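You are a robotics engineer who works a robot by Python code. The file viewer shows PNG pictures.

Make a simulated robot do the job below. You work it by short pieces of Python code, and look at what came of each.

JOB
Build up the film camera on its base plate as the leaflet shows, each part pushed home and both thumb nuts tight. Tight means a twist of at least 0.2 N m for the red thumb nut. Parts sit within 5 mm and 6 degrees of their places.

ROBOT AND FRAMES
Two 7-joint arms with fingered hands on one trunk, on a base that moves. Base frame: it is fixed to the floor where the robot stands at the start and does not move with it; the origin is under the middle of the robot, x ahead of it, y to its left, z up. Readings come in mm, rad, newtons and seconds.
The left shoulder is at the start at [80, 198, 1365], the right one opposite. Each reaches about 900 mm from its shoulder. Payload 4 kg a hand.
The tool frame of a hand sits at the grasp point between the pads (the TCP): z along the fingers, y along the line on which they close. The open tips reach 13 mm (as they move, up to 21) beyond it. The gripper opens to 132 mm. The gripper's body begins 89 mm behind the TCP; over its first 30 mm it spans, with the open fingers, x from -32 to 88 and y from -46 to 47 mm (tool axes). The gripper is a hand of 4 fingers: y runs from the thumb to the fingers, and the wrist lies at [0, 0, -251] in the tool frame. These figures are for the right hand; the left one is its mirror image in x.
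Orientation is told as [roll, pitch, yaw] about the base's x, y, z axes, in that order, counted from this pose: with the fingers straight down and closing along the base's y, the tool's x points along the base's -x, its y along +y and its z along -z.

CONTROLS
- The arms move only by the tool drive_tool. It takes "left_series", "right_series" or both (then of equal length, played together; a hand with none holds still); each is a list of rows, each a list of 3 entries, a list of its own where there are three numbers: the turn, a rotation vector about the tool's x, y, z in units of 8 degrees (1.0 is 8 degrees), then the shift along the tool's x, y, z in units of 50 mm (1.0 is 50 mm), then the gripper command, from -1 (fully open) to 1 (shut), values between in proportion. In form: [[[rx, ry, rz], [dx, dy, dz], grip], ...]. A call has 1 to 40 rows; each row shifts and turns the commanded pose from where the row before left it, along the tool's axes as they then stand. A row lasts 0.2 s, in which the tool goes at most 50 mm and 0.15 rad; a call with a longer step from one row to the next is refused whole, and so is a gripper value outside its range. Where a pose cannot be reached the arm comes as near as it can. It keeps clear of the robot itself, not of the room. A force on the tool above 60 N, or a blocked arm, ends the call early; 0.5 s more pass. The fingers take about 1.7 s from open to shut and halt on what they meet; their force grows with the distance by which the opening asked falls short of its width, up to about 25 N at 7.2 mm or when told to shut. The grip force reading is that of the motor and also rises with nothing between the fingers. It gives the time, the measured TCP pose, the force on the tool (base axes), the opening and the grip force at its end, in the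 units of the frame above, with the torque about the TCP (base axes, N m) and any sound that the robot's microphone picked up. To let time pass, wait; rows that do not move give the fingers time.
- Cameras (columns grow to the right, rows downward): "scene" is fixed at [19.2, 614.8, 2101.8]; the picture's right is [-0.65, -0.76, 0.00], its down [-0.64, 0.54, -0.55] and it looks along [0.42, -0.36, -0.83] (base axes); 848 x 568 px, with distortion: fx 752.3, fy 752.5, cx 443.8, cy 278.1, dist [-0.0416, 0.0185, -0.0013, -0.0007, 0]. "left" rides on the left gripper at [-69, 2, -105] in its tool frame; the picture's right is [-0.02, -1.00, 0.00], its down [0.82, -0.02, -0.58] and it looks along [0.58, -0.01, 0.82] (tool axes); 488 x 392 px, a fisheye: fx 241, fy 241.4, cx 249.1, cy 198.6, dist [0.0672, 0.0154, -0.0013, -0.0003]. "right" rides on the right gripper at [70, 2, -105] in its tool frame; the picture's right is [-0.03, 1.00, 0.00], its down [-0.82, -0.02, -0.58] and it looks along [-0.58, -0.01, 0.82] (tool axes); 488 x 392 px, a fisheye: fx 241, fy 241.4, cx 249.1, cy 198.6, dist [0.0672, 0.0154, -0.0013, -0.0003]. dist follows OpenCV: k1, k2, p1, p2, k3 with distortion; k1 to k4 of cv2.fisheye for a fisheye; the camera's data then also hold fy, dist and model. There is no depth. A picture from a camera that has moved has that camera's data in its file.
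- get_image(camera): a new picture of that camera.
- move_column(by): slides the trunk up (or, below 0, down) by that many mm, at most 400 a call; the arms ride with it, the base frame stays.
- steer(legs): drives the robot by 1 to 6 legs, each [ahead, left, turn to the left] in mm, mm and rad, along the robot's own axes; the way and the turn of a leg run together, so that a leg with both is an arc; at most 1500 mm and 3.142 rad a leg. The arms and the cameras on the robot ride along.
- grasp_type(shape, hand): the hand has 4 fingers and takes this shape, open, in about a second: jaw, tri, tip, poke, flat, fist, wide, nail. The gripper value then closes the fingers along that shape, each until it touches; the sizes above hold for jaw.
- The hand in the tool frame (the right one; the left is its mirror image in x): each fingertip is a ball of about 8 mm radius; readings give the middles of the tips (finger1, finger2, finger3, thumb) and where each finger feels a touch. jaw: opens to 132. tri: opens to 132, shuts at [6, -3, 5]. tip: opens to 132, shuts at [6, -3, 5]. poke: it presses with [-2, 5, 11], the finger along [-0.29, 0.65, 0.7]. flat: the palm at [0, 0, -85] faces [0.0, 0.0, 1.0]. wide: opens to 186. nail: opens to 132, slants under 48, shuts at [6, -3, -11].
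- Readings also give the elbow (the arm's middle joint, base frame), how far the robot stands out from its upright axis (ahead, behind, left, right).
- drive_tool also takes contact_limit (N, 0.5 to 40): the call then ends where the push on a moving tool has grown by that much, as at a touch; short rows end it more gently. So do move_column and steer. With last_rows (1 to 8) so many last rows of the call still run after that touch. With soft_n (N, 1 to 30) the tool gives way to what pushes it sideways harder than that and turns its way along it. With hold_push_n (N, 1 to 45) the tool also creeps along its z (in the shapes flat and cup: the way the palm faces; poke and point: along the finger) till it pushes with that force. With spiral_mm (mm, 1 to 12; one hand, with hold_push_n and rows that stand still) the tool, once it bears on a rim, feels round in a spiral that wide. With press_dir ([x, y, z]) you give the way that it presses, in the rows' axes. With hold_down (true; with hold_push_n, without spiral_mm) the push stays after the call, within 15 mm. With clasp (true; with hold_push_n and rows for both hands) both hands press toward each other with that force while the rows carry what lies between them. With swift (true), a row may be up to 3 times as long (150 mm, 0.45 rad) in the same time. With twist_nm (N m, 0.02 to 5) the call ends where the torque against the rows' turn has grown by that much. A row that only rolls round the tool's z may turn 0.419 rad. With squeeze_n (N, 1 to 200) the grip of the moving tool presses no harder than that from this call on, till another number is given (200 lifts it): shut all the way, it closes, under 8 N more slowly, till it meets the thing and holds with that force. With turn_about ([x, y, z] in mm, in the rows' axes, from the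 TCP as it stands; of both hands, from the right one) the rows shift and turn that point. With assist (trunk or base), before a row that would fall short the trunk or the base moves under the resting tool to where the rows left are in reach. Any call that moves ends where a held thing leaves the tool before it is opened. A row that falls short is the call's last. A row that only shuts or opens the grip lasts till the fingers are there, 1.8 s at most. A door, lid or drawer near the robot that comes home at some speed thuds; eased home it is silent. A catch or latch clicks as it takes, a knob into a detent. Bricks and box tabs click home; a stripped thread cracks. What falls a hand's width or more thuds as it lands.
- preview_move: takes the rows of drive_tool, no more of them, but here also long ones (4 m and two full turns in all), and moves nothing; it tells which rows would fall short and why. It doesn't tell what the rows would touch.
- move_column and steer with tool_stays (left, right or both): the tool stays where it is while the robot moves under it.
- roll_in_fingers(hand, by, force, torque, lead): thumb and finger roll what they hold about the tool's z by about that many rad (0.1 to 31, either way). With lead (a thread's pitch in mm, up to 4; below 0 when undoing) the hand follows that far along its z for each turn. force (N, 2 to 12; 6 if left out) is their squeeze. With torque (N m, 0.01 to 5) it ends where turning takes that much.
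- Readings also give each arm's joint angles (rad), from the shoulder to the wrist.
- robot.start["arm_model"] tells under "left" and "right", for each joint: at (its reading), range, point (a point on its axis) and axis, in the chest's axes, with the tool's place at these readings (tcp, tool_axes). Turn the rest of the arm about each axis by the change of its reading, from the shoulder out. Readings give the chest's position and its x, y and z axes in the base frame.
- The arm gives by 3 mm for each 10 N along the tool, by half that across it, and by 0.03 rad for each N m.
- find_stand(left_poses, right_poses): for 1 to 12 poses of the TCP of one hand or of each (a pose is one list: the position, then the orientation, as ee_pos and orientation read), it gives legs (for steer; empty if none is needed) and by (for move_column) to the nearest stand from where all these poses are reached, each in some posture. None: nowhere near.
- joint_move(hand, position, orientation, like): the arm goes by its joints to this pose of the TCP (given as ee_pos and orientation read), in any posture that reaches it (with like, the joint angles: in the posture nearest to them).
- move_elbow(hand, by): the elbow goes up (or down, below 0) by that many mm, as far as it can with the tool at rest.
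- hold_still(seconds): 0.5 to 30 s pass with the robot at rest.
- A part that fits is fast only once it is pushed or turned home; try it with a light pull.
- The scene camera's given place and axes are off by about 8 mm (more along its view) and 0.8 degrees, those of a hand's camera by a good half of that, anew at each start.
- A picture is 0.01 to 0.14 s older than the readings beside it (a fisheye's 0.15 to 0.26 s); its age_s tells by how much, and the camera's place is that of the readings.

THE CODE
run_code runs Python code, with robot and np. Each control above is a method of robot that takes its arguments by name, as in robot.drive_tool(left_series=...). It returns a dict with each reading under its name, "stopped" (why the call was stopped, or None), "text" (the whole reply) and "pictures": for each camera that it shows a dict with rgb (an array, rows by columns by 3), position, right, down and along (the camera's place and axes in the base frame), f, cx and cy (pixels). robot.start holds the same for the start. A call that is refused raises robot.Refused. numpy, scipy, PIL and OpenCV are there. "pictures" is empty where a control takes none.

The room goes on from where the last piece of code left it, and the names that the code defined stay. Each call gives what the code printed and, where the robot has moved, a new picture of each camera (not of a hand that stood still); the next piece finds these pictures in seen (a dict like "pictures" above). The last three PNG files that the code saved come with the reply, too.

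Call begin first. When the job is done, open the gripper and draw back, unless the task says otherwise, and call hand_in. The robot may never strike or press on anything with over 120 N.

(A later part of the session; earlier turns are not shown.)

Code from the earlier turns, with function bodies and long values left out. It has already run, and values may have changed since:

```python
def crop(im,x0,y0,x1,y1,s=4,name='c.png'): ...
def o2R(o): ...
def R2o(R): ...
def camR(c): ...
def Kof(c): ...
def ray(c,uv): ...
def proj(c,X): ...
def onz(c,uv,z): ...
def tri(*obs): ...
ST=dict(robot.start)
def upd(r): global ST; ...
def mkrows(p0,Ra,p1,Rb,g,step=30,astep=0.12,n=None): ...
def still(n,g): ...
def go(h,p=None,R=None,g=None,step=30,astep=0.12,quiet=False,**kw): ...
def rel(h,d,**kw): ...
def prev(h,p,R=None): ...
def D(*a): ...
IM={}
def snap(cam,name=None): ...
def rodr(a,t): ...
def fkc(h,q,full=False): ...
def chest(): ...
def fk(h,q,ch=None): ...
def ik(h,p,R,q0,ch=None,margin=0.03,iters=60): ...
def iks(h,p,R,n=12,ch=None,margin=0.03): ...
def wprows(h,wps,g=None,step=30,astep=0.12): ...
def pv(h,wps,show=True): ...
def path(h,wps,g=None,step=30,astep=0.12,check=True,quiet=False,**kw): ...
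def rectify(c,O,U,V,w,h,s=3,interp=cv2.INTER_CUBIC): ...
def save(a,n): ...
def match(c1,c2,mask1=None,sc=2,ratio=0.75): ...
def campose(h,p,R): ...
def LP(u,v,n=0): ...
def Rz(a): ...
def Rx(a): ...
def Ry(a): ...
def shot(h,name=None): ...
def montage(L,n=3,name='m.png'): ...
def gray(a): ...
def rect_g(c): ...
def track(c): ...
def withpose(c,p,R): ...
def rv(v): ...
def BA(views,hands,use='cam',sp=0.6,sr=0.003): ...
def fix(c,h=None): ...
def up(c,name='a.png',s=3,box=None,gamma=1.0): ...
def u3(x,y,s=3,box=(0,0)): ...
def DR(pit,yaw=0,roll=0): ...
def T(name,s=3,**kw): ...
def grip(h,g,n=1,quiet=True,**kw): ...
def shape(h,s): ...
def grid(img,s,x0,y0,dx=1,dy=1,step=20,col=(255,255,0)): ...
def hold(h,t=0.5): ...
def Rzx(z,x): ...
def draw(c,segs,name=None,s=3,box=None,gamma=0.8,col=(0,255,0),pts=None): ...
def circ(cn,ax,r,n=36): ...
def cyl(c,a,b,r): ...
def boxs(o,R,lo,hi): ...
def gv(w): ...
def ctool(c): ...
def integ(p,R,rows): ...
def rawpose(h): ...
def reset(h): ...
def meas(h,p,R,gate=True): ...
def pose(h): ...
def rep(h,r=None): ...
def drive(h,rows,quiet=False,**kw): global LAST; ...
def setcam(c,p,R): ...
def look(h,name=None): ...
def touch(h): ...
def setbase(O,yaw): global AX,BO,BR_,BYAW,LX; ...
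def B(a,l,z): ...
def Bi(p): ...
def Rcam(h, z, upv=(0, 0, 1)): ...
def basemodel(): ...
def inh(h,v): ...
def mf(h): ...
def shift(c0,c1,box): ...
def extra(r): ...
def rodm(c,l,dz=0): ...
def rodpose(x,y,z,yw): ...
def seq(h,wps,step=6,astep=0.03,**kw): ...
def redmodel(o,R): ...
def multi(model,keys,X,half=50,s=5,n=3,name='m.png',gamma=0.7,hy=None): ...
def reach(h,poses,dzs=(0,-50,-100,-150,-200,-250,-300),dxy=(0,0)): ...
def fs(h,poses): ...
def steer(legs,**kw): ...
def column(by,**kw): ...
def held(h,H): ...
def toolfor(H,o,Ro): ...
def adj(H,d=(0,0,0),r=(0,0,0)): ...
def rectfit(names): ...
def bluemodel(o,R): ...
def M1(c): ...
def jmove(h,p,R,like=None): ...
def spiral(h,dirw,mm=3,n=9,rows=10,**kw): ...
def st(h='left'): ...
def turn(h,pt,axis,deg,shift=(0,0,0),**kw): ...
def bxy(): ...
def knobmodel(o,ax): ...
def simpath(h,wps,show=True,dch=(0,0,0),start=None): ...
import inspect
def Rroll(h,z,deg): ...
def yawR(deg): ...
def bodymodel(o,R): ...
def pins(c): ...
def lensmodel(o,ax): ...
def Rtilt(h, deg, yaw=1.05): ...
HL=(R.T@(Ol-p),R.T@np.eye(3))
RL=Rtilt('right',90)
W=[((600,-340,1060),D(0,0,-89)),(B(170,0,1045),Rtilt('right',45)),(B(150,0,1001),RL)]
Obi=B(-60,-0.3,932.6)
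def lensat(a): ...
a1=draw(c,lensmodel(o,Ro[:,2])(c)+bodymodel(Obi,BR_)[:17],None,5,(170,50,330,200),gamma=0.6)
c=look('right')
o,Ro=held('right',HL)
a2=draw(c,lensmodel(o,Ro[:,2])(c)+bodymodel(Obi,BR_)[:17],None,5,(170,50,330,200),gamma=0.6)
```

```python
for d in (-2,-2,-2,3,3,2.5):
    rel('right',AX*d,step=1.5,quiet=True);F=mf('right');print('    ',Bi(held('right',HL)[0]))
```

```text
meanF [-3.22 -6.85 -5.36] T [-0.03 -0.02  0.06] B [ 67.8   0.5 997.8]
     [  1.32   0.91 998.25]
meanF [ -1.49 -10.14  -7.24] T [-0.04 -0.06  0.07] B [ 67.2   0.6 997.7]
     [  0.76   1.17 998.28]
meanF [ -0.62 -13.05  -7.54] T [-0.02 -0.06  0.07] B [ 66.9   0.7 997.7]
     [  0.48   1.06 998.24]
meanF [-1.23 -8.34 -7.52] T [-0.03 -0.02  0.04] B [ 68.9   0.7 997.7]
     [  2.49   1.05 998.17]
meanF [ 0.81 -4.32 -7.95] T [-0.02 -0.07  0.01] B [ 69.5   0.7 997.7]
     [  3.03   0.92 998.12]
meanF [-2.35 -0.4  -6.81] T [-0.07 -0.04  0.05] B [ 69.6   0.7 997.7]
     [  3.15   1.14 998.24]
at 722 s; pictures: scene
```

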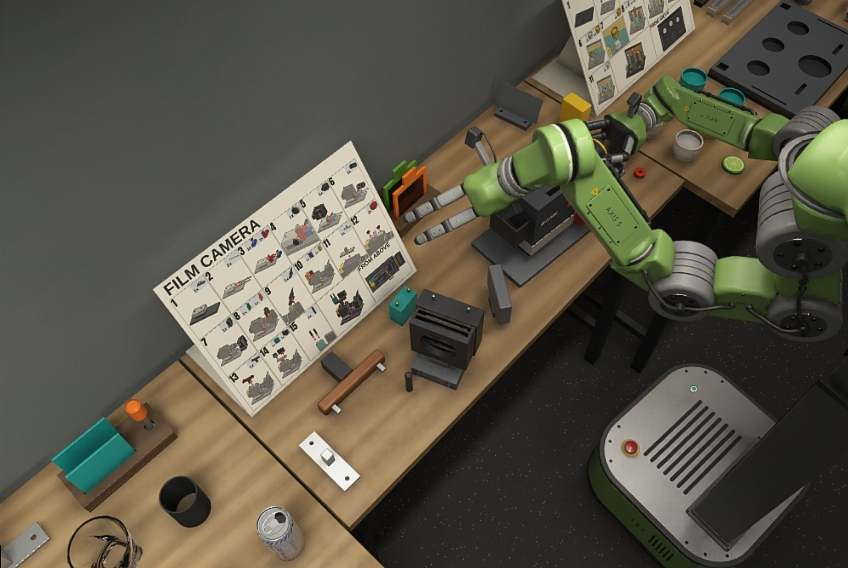

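```python
rel('right',AX*3.5+[0,0,-1],step=1.5,quiet=True);F=mf('right');print('    ',Bi(held('right',HL)[0]))
rel('right',-AX*3.5,step=1.5,quiet=True);F=mf('right');print('    ',Bi(held('right',HL)[0]))
grip('right',gv(85));grip('right',gv(85),2)
c=look('right','LN5')
rel('right',AX*75,step=12)
c2=look('right','LN6')
Oli=B(2.5,0,1000)
multi(lambda c:lensmodel(Oli,AX)(c)+bodymodel(Obi,BR_)[:17],[c,c2],B(50,0,1010),half=110,s=3,n=2,gamma=0.6)
```

```text
meanF [-1.35  7.15 -6.73] T [-0.06 -0.07 -0.07] B [ 69.7   0.7 997.5]
     [  3.3    1.28 997.92]
meanF [-3.31  0.32 -4.46] T [-0.01 -0.07 -0.01] B [ 68.4   0.7 997.6]
     [  1.92   1.24 998.1 ]
right t 729.7 p [ 578.4 -329.5  998.3] z [-0.018, 1.0, 0.005] x [-0.002, -0.005, 1.0] F [ 0.  -0.6  0. ] T [ 0.   -0.02  0.  ] open 83.4 gf 0.1 stop None
at 730 s; pictures: scene, right, m.png
```

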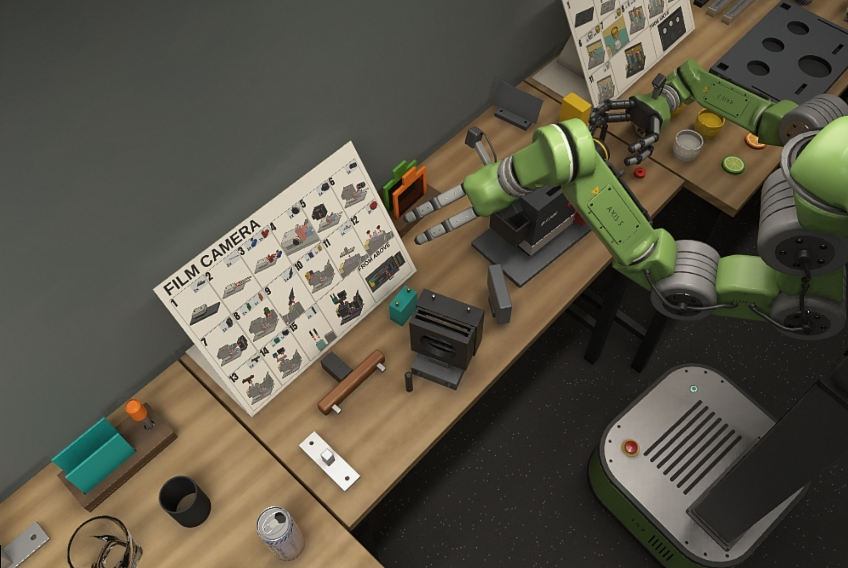

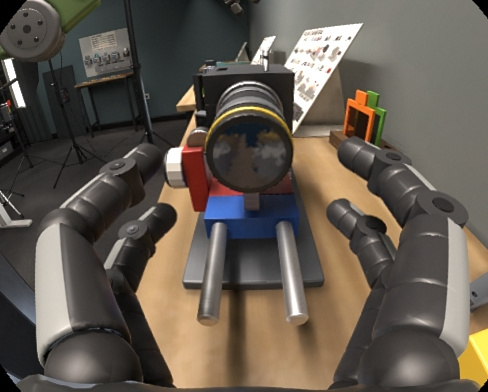

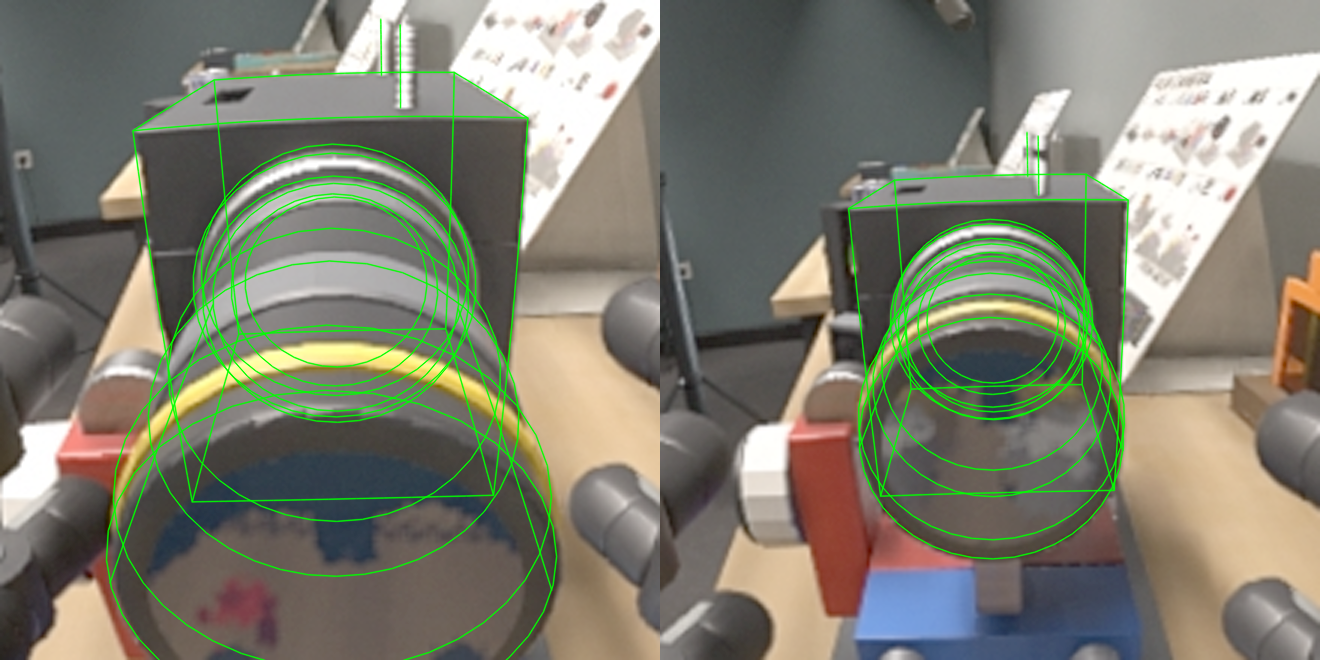

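```python
W=[(B(165,0,1005),RL),(B(175,0,1045),Rtilt('right',45)),((600,-330,1065),D(0,0,-89))]
path('right',W,g=-1,step=25,astep=0.12)
column(65)
go('right',B(90,10,1115),D(0,0,-89))
c=look('right','LN7')
Oli=B(2.5,0,999.3)
multi(lambda c:lensmodel(Oli,AX)(c)+bodymodel(Obi,BR_)[:17],[c],B(30,0,1020),half=110,hy=80,s=5,n=1,gamma=0.6)
multi([],[c],B(30,0,1020),half=110,hy=80,s=5,n=1,gamma=0.6,name='b.png')
```

```text
right t 733.7 p [ 599.9 -329.2 1065. ] z [-0.001, -0.005, -1.0] x [-0.019, 1.0, -0.005] F [-0.1  0.2  0.4] T [ 0.01  0.02 -0.01] open 131.9 gf 0.0 stop None
chest [65.3, -326.2, 1396.2] stop None
left t 735.0 p [ 560.4  120.9 1230.4] z [0.559, 0.307, -0.771] x [-0.824, 0.101, -0.557] F [-0.1  0.4 -0.6] T [ 0.03 -0.02  0.01] open 130.6 gf 0.0 stop None
right t 735.0 p [ 599.4 -328.1 1131.2] z [-0.001, -0.006, -1.0] x [-0.021, 1.0, -0.006] F [ 0.4  0.3 -0.7] T [ 0.01 -0.02 -0.01] open 131.9 gf 0.1 stop None
right t 736.0 p [ 586.2 -276.1 1114.5] z [0.0, 0.001, -1.0] x [-0.018, 1.0, 0.001] F [ 0.4 -0.1  0.3] T [ 0.04 -0.02  0.04] open 131.9 gf 0.0 stop None
at 737 s; pictures: scene, right, left, m.png, b.png
```

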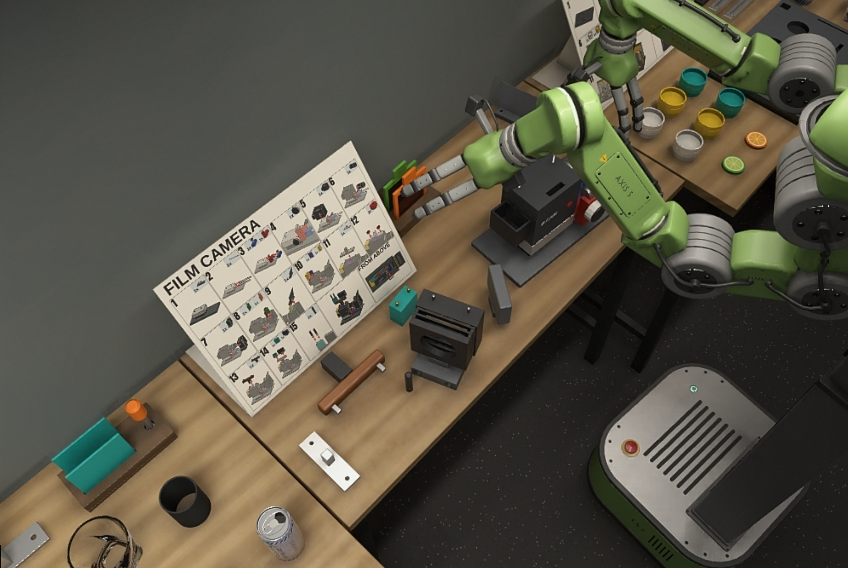

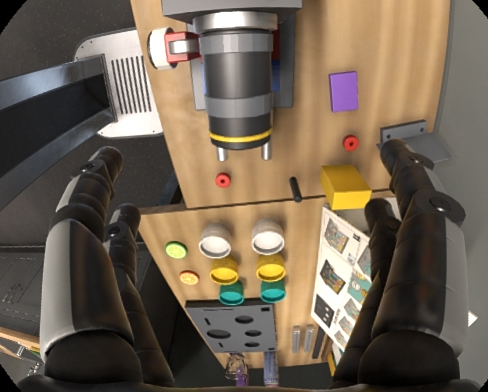

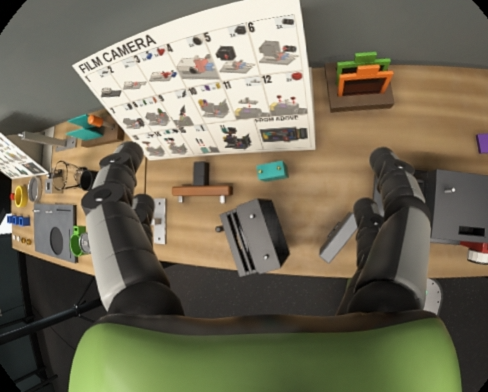

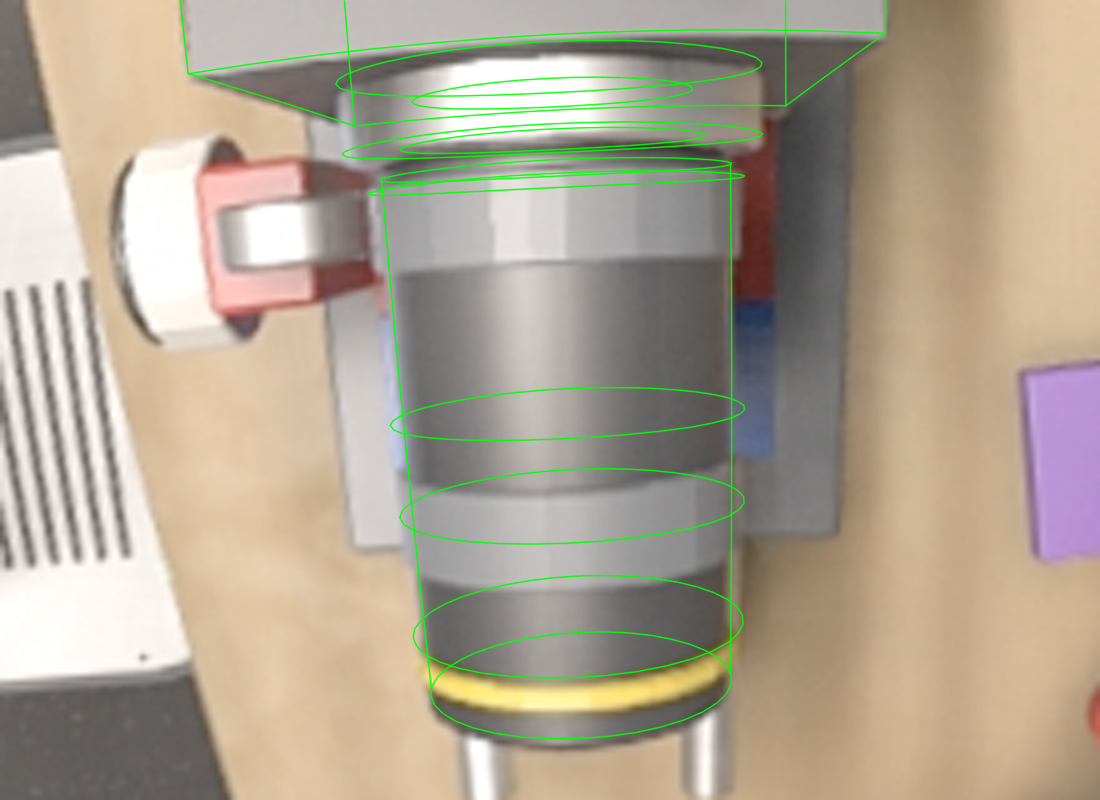

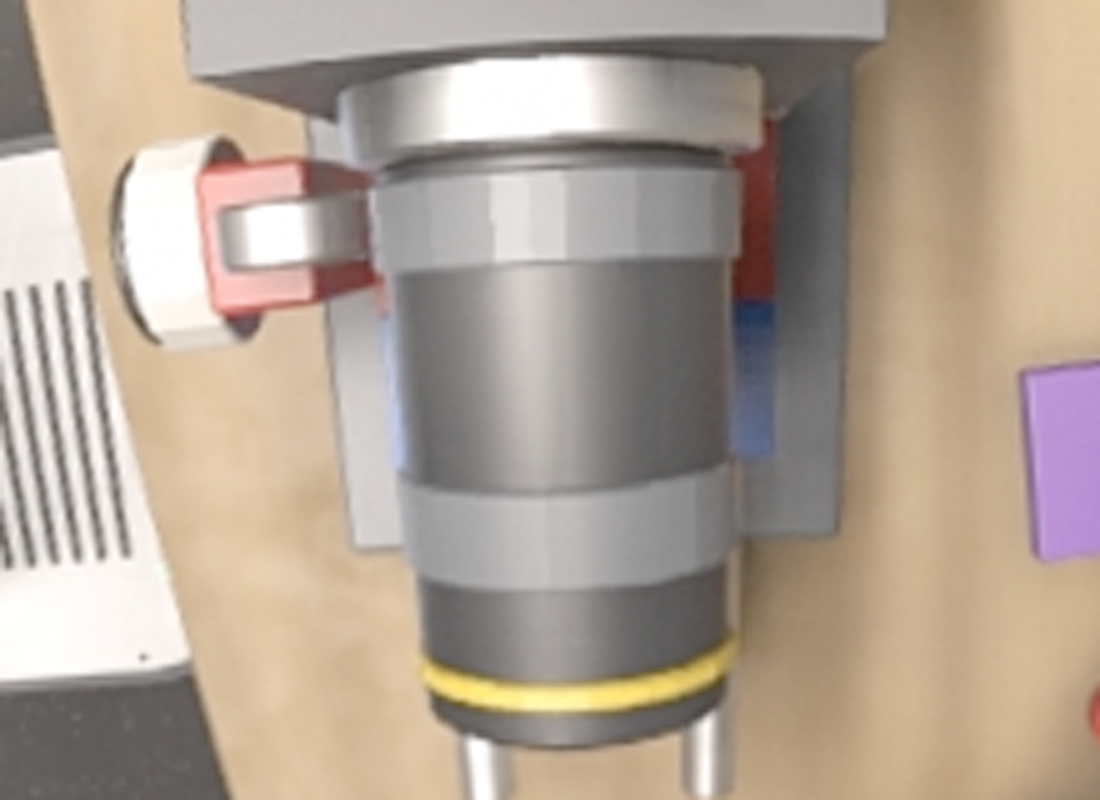

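```python
steer([[0,350,0]])
print(ST['left_elbow'])
W=[((540,140,1115),D(0,0,-63)),((470,225,1100),D(0,0,-63))]
simpath('right',W)
path('right',W)
c=look('right','MB1');up(c,'a.png',3,gamma=0.55)
```

```text
base [63.7, 16.5, -0.002] chest [67.4, 20.4, 1395.9] stop None
left t 739.7 p [ 558.9  469.7 1229.8] z [0.56, 0.31, -0.768] x [-0.823, 0.096, -0.561] F [-0.2  0.2  0.3] T [-0.03  0.03  0.01] open 130.6 gf 0.1 stop None
right t 739.7 p [ 587.1   73.4 1114.1] z [0.002, 0.0, -1.0] x [-0.024, 1.0, 0.0] F [0.9 0.6 0.4] T [ 0.01 -0.01  0.02] open 131.9 gf 0.1 stop None
[233.4, 271.1, 1212.0]
q [-0.68  0.28  1.36  0.33  1.05 -2.58  1.26] err 0.0 min6 2.55 j3rel [ 114. -169. -161.] j4 [ 310.  -45. 1282.] wrist [ 540.  140. 1366.]
q [-0.9   0.32  1.29  0.32  0.98 -2.49  1.4 ] err 0.0 min6 2.49 j3rel [ 111. -158. -159.] j4 [ 282.   -7. 1279.] wrist [ 470.  225. 1351.]
right t 741.9 p [ 470.2  224.3 1100.7] z [-0.0, 0.001, -1.0] x [-0.454, 0.891, 0.001] F [-0.6  0.2  0.7] T [0.02 0.05 0.02] open 131.9 gf 0.0 stop None
at 742 s; pictures: scene, right, left, a.png
```

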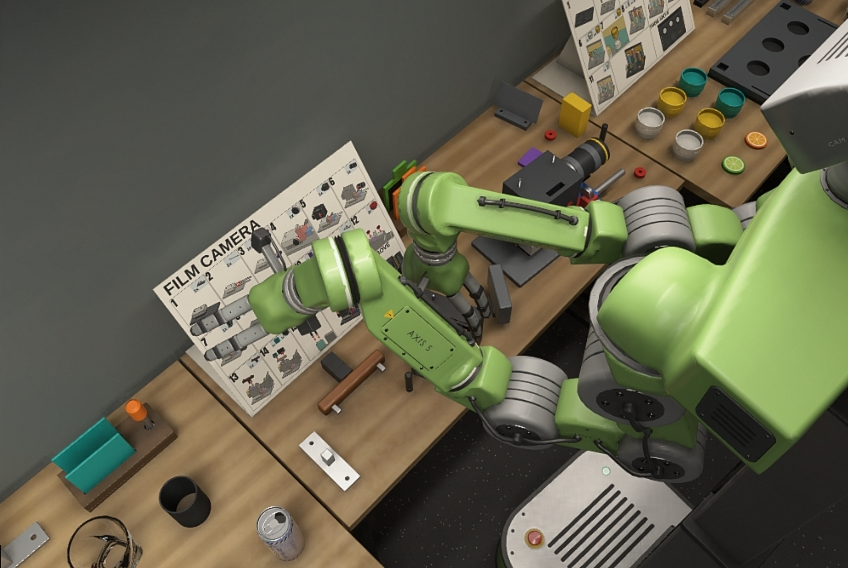

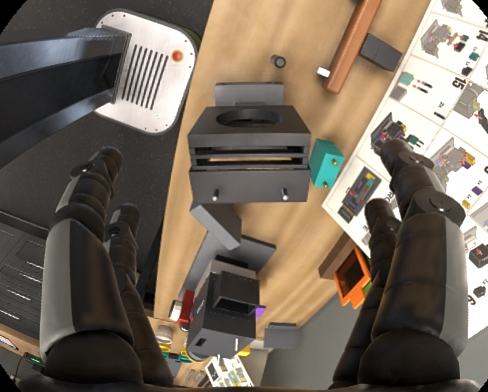

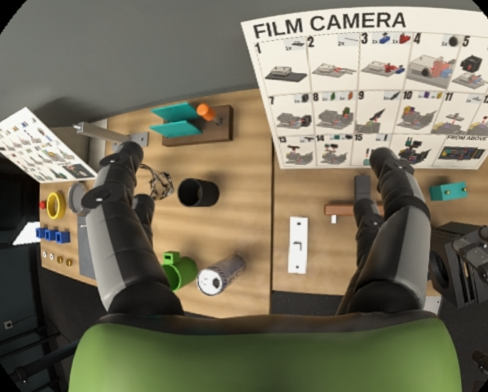

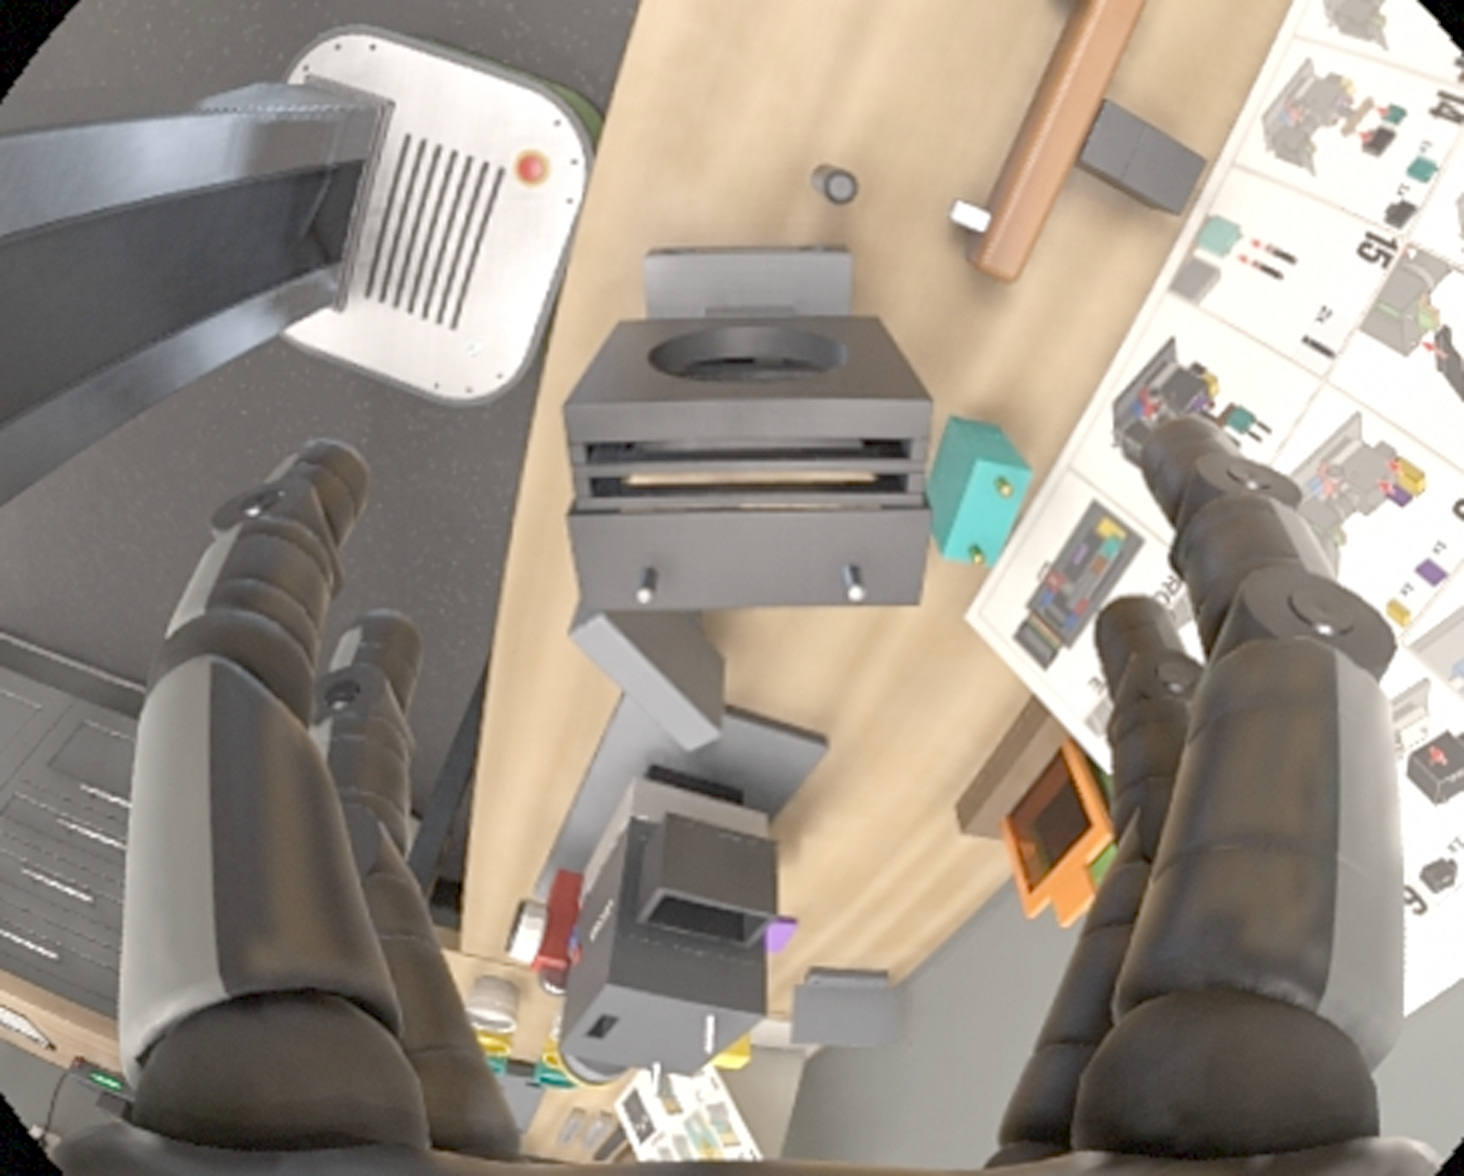

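```python
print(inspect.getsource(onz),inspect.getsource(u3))
c=IM['MB1']
Rm=Rz(-63.4);O0=np.array([472.2,217.5,0])
def loc(X): return np.round(Rm.T@(np.array(X)-O0),1)
for nm,(x,y),z in [('rear L',(565,404),1004),('rear R',(932,398),1004),('hood rL',(568,515),1006),('hood rR',(930,508),1006),('front L',(582,606),1006),('front R',(920,604),1006),('clamp L',(645,256),886),('clamp R',(852,252),886),('slot1',(585,443),1004),('slot1',(914,461),1004),('slot2',(588,478),1004),('slot2',(910,494),1004),('pin',(646,594),1018),('pin',(856,591),1018),('boxbot',(620,321),914),('boxbot',(880,316),914)]:
    print(nm,loc(onz(c,u3(x,y),z)))
```

```text
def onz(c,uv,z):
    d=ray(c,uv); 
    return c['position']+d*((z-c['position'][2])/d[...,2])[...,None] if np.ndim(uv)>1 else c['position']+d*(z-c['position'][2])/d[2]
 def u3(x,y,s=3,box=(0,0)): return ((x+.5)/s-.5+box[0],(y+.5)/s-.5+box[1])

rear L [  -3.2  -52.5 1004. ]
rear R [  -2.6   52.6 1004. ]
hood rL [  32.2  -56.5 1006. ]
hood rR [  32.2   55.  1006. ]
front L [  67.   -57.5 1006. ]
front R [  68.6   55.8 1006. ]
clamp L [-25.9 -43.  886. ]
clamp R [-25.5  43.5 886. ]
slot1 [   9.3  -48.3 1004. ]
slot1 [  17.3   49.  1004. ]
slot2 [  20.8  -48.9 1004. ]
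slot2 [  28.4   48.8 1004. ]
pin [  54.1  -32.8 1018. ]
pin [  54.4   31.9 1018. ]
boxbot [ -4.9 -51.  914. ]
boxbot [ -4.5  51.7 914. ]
at 742 s; pictures: none, as the robot has not moved
```

```python
def mbmodel(o,R):
    # origin: clamp rear face, on the rod axes' height
    S=boxs(o,R,(0,-43.5,-12),(CL,43.5,12))+boxs(o,R,(22.5,-53,40),(57,53,130))+boxs(o,R,(57,-56,38),(94,56,132))
    for l in(-30,30): S+=[circ(o+R@[0,l,0],R[:,0],8),circ(o+R@[CL,l,0],R[:,0],8)]
    S+=[circ(o+R@[22.5,0,85],R[:,0],32)]
    for l in(-32,32): S+=[[o+R@[80,l,132],o+R@[80,l,144]]]
    for a0,a1 in((35,43),(46,54)): S+=boxs(o,R,(a0,-48.7,129.9),(a1,48.7,130))
    return S
CL=66
Rm=Rz(-63.2);Om=O0+Rz(-63.4)@[-25.7,0,874]
ks=['MB1','LN1','CB5','S4','SL0','SL1']
multi(mbmodel(Om,Rm),ks,Om+Rm@[50,0,60],half=85,s=3,n=3,gamma=0.5)
multi([],ks,Om+Rm@[50,0,60],half=85,s=3,n=3,gamma=0.45,name='b.png')
```

```text
at 742 s; pictures: m.png, b.png
```

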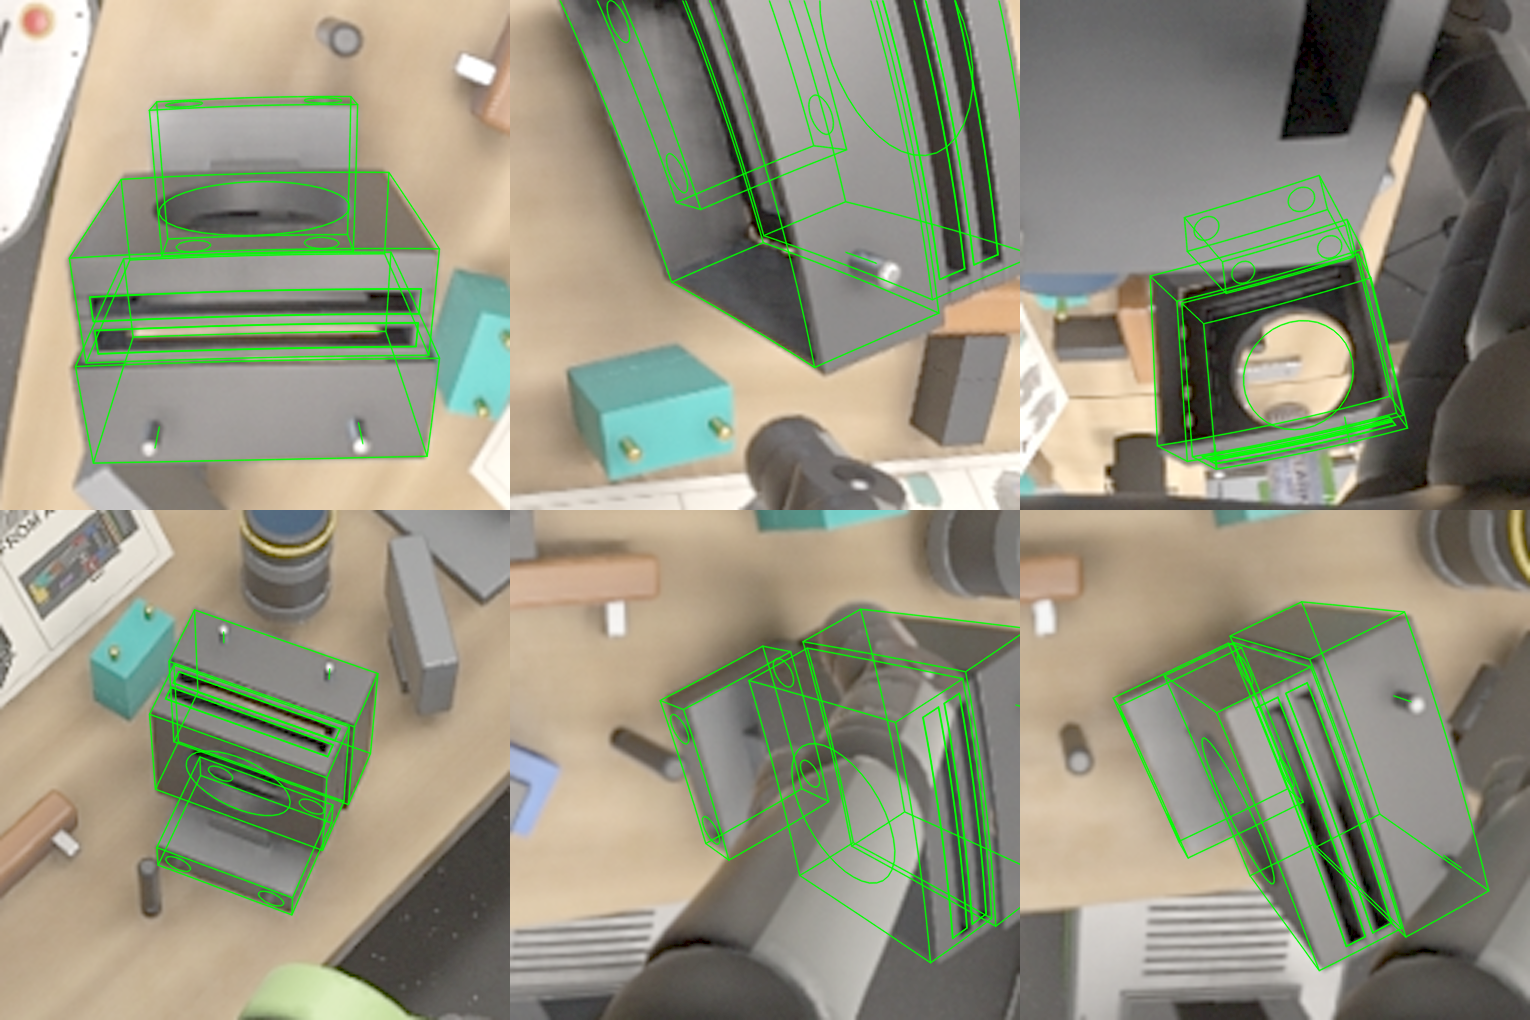

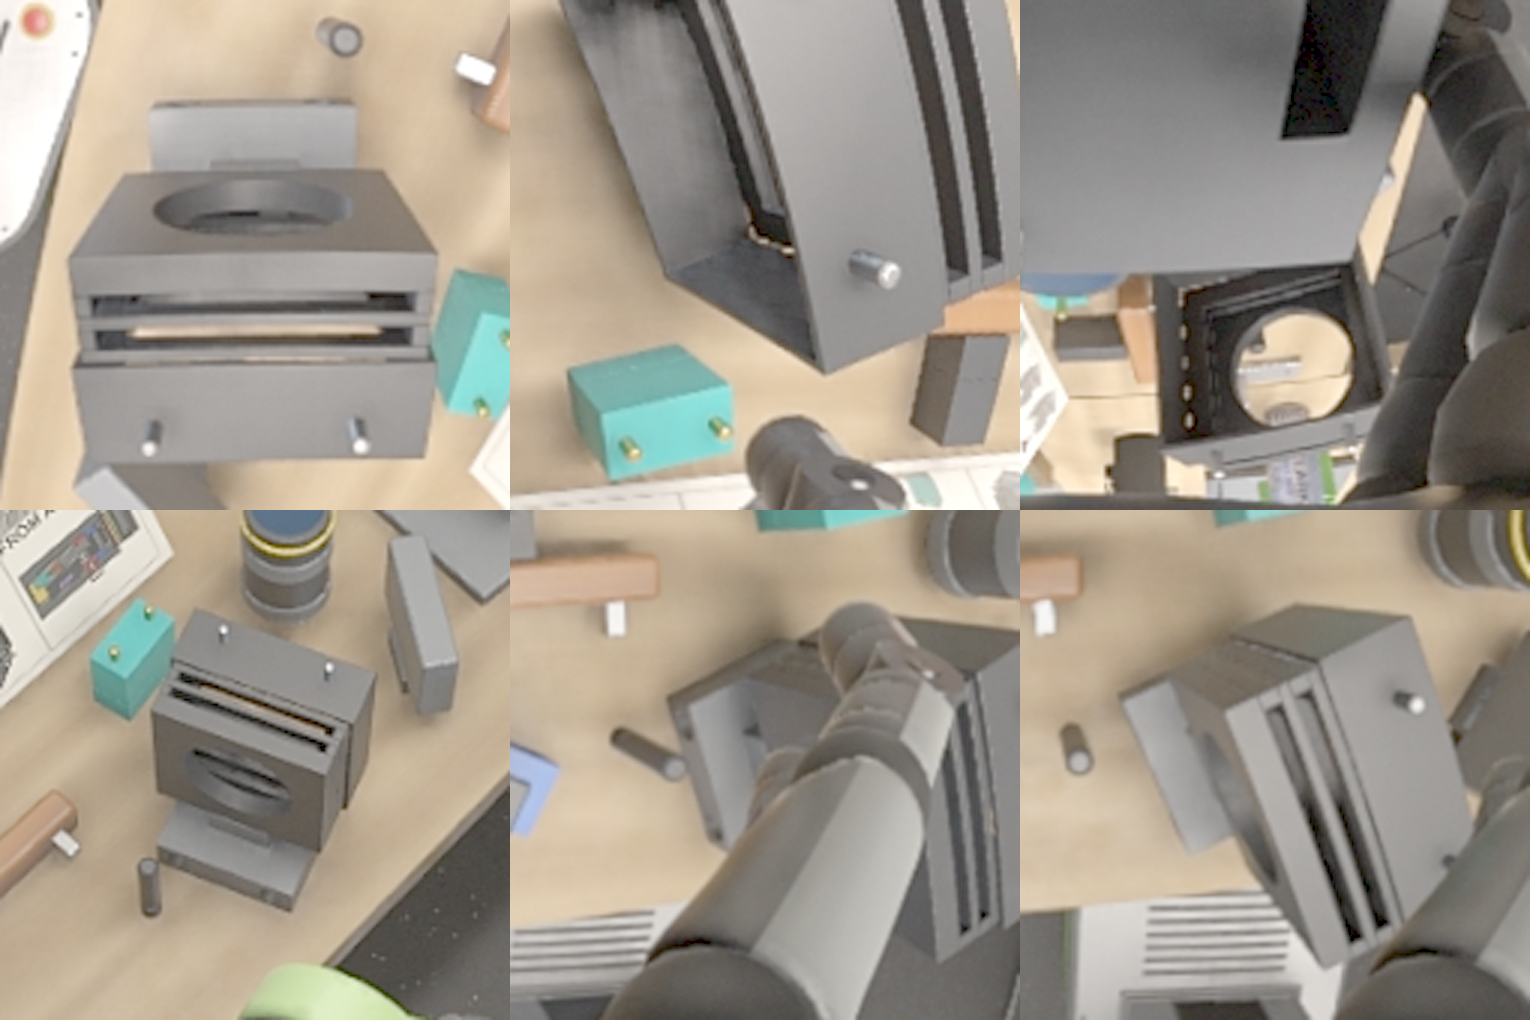

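```python
def clampm(o,R): 
    S=boxs(o,R,(0,-43.5,-12),(CL,43.5,12))
    for l in(-30,30): S+=[circ(o+R@[0,l,0],R[:,0],8),circ(o+R@[CL,l,0],R[:,0],8)]
    return S
Om=O0+Rz(-63.4)@[-24.5,0,874];CL=64
o1=[];
for k,X,h in [('LN2',[CL,20,0],45),('LN3',[CL,20,0],45),('K3',[CL,0,0],45),('S4',[0,0,0],30),('SL0',[0,0,0],45),('MB1',[0,0,0],45)]:
    c=IM[k];u,v=np.round(proj(c,Om+Rm@np.array(X))).astype(int);H_,W_=c['rgb'].shape[:2]
    u=int(np.clip(u,h,W_-h));v=int(np.clip(v,h,H_-h))
    o1.append(draw(c,clampm(Om,Rm),None,int(540/(2*h)),(u-h,v-h,u+h,v+h),0.4))
montage(o1,3,'m.png')
```

```text
at 742 s; pictures: m.png
```

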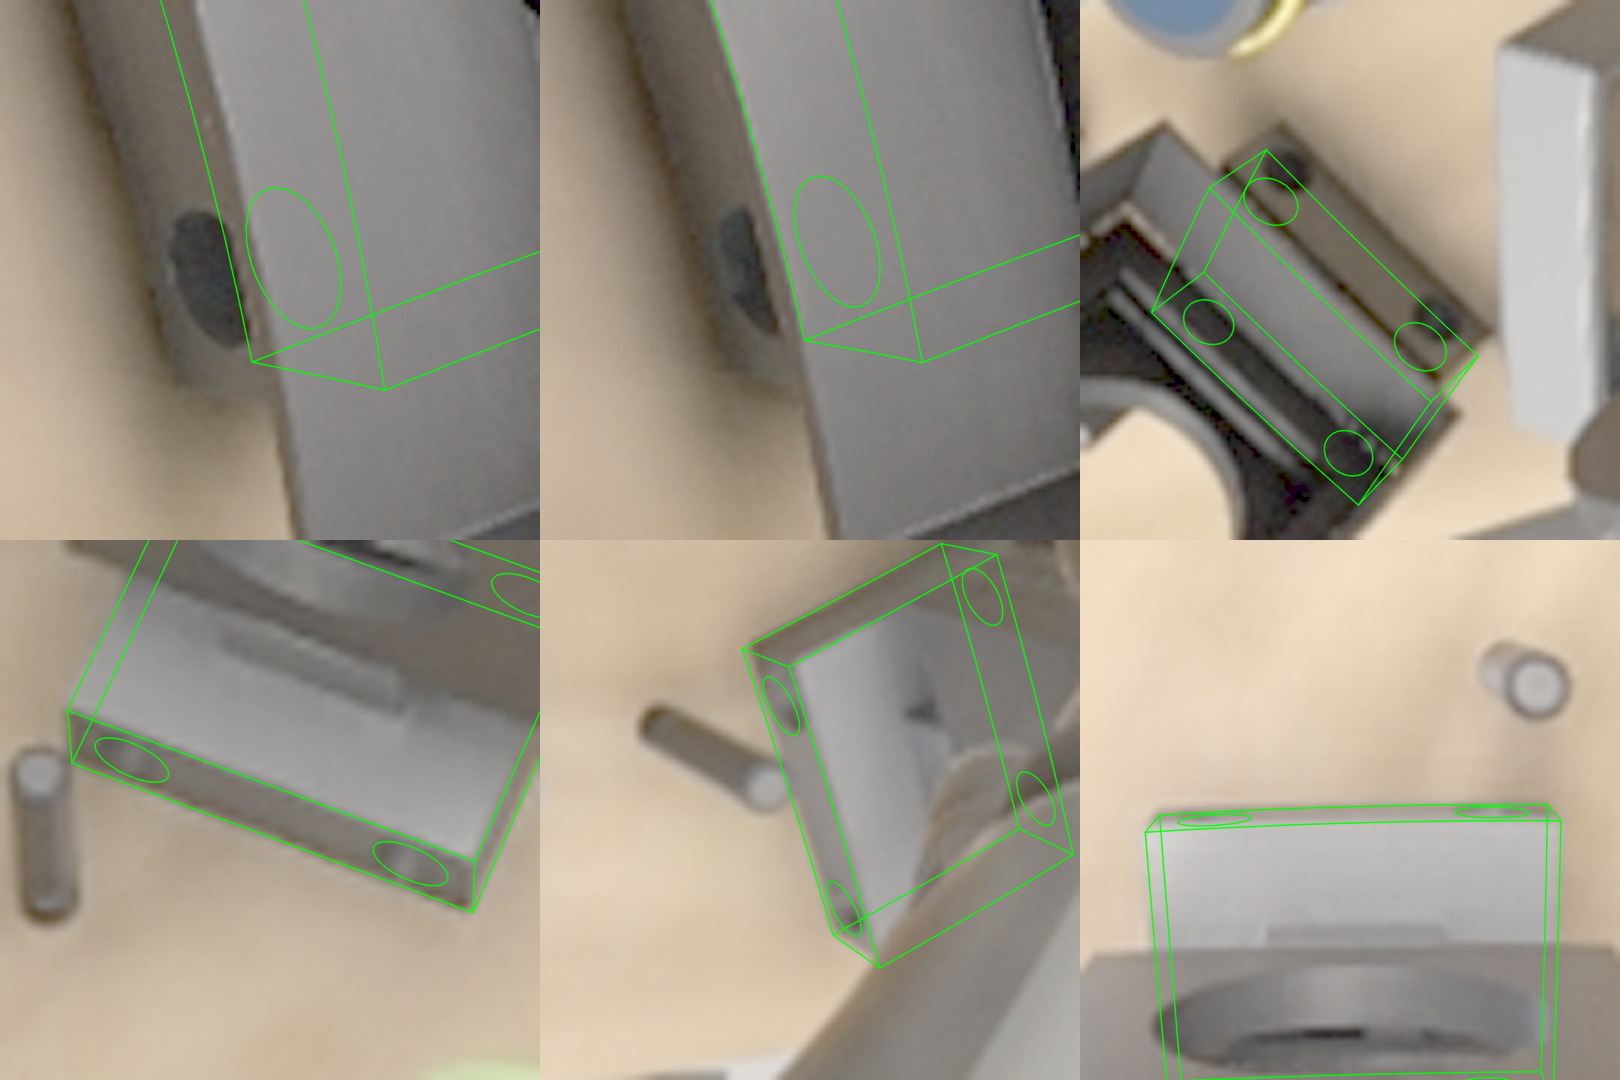

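```python
CL=75
def mbmodel(o,R):
    S=boxs(o,R,(0,-43.5,-12),(CL,43.5,12))+boxs(o,R,(21.5,-52.5,40),(56,52.5,130))+boxs(o,R,(56,-55.5,38),(92.5,55.5,132))
    for l in(-30,30): S+=[circ(o+R@[0,l,0],R[:,0],8),circ(o+R@[CL,l,0],R[:,0],8)]
    S+=[circ(o+R@[21.5,0,85],R[:,0],33)]
    for l in(-32.3,32.3): S+=[[o+R@[79,l,132],o+R@[79,l,144]]]
    for a0,a1 in((33.8,41.8),(45,53)): S+=boxs(o,R,(a0,-48.7,129.9),(a1,48.7,130))
    return S
Om=O0+Rz(-63.4)@[-24.5,-0.3,874];Rm=Rz(-63.3)
Pg=Om+Rm@[55,0,98];Rg=D(0,0,-63.3)
go('right',Pg+[0,0,70],Rg)
c=look('right','MB2');draw(c,mbmodel(Om,Rm),'a.png',3,gamma=0.5)
```

```text
right t 743.5 p [ 486.   190.2 1041.9] z [-0.0, 0.001, -1.0] x [-0.451, 0.893, 0.001] F [ 0.7 -0.3 -0.6] T [-0.03  0.01 -0.03] open 131.9 gf 0.1 stop None
at 744 s; pictures: scene, right, a.png
```

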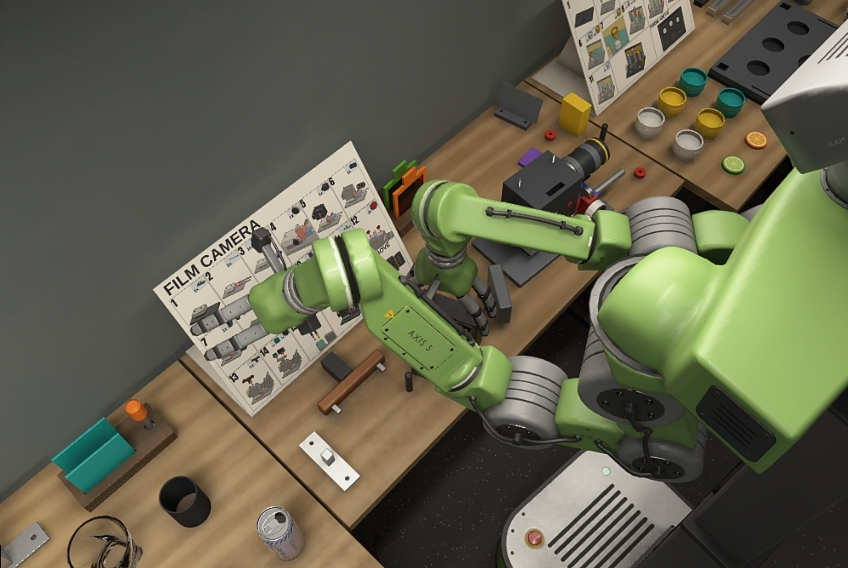

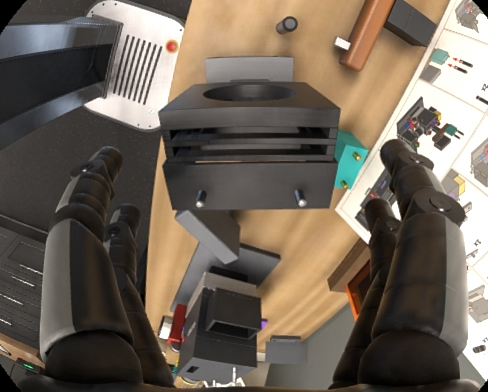

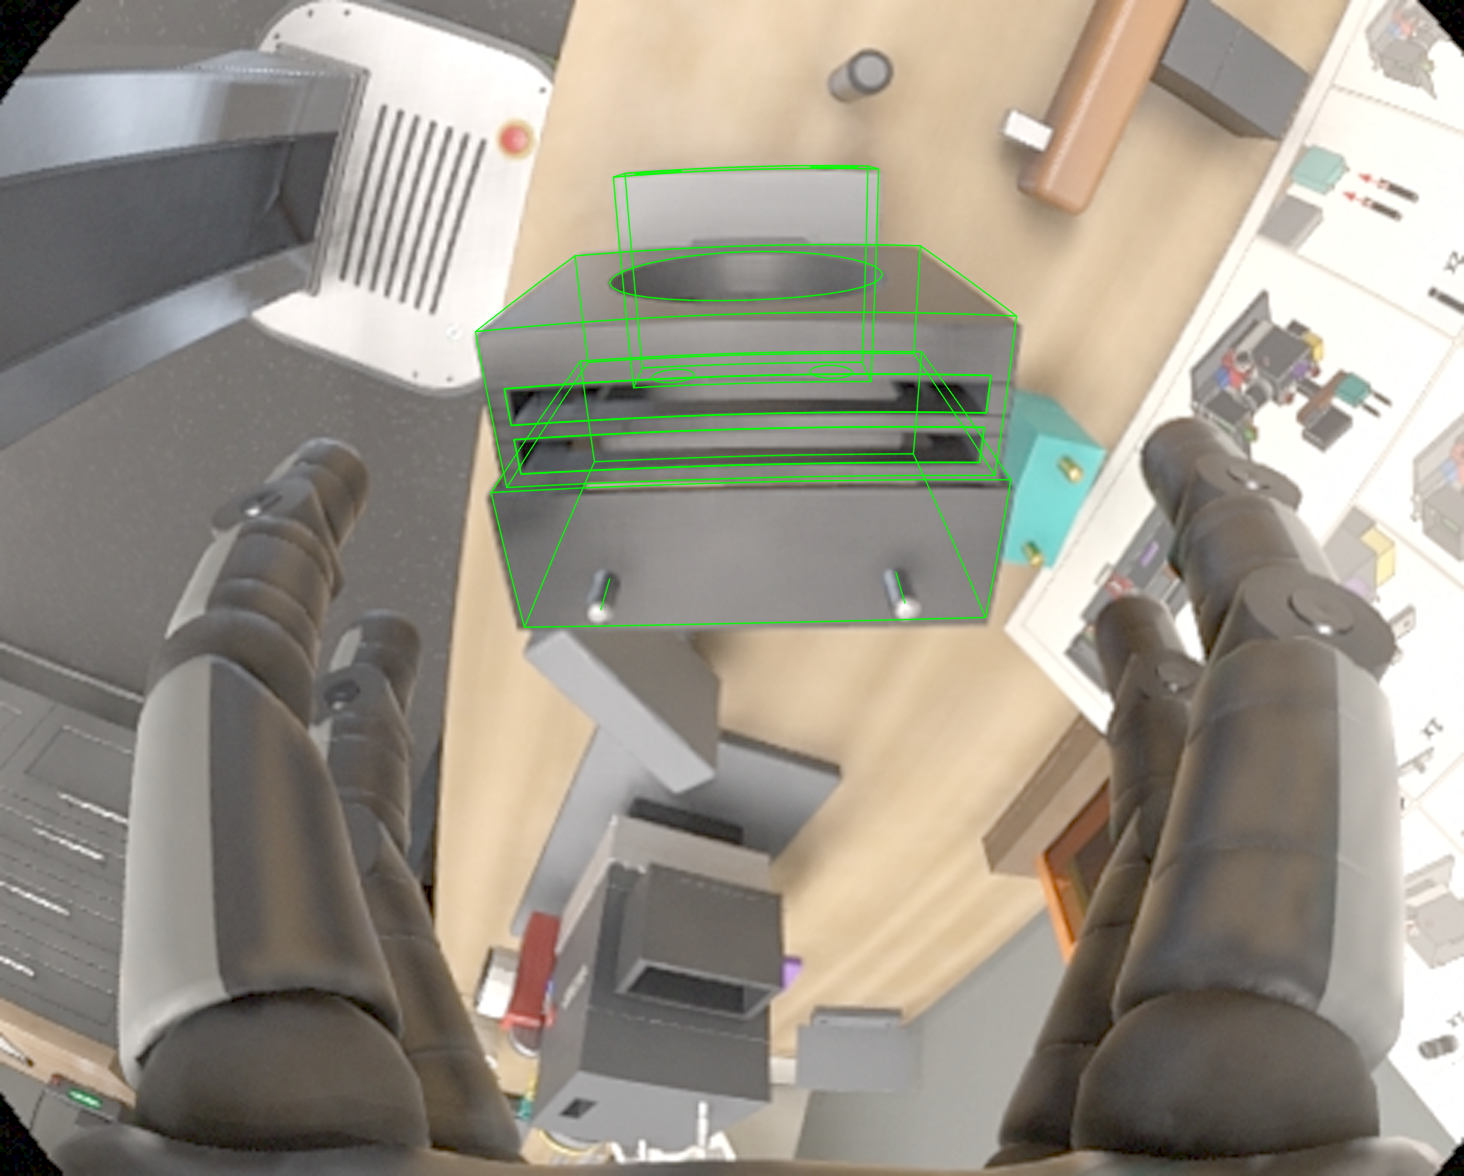

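```python
Rm=Rz(-63.6);Om=Om+Rm@[0.4,0,0];Pg=Om+Rm@[55,0,99];Rg=D(0,0,-63.6)
go('right',Pg,Rg,step=12,contact_limit=4)
c0=look('right','MB3')
grip('right',1,squeeze_n=6,quiet=False)
grip('right',1,2,squeeze_n=200,quiet=False);grip('right',1,3,quiet=False)
print(ST['right_fingertips'],touch('right'));mf('right')
p,R=pose('right');HM=(R.T@(Om-p),R.T@Rm);print(HM[0])
rel('right',[0,0,15],step=5);mf('right')
c=look('right','MB4')
draw(c0,mbmodel(Om,Rm),'b.png',3,gamma=0.5)
draw(c,mbmodel(*held('right',HM)),'a.png',3,gamma=0.5)
```

```text
right t 747.2 p [486.3 190.  973.7] z [-0.001, -0.001, -1.0] x [-0.446, 0.895, -0.001] F [-1.4 -0.2  3. ] T [-0.1   0.04 -0.03] open 131.9 gf 0.0 stop None
right t 749.8 p [486.6 190.3 974.1] z [-0.001, -0.001, -1.0] x [-0.445, 0.895, -0.0] F [-0.9  0.3  2.9] T [-0.06 -0.1   0.01] open 117.4 gf 5.3 stop None
right t 750.6 p [486.7 190.3 974.1] z [0.0, -0.001, -1.0] x [-0.445, 0.895, -0.001] F [-2.1 -0.4  3.5] T [-0.02 -0.17 -0.04] open 110.2 gf 25.4 stop None
right t 751.3 p [486.8 190.3 974.1] z [0.001, -0.002, -1.0] x [-0.445, 0.896, -0.002] F [-1.3 -0.3  3.4] T [-0.04 -0.2  -0.02] open 109.9 gf 25.0 stop None
[[18.2, 56.9, 5.5], [-18.1, 61.9, 6.4], [-18.1, -62.7, 6.6], [18.5, -58.1, 6.6]] {'right_touch': [[18.2, 52.0, 5.9], [-17.3, 56.1, -34.3], [-18.2, -55.7, -34.9], [17.9, -53.9, 5.9]]}
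meanF [-1.14 -0.63  3.68] T [-0.05 -0.19  0.  ] B [-377.2  -81.6  974.1]
[55.14 -1.38 99.98]
right t 752.7 p [486.  189.9 988.2] z [0.001, -0.001, -1.0] x [-0.446, 0.895, -0.001] F [ 0.9  0.4 -2.8] T [-0.05 -0.04  0.01] open 109.9 gf 25.1 stop None
meanF [-0.06 -0.24 -2.95] T [-0.04 -0.01  0.01] B [-376.8  -82.4  988.2]
at 754 s; pictures: scene, right, b.png, a.png
```

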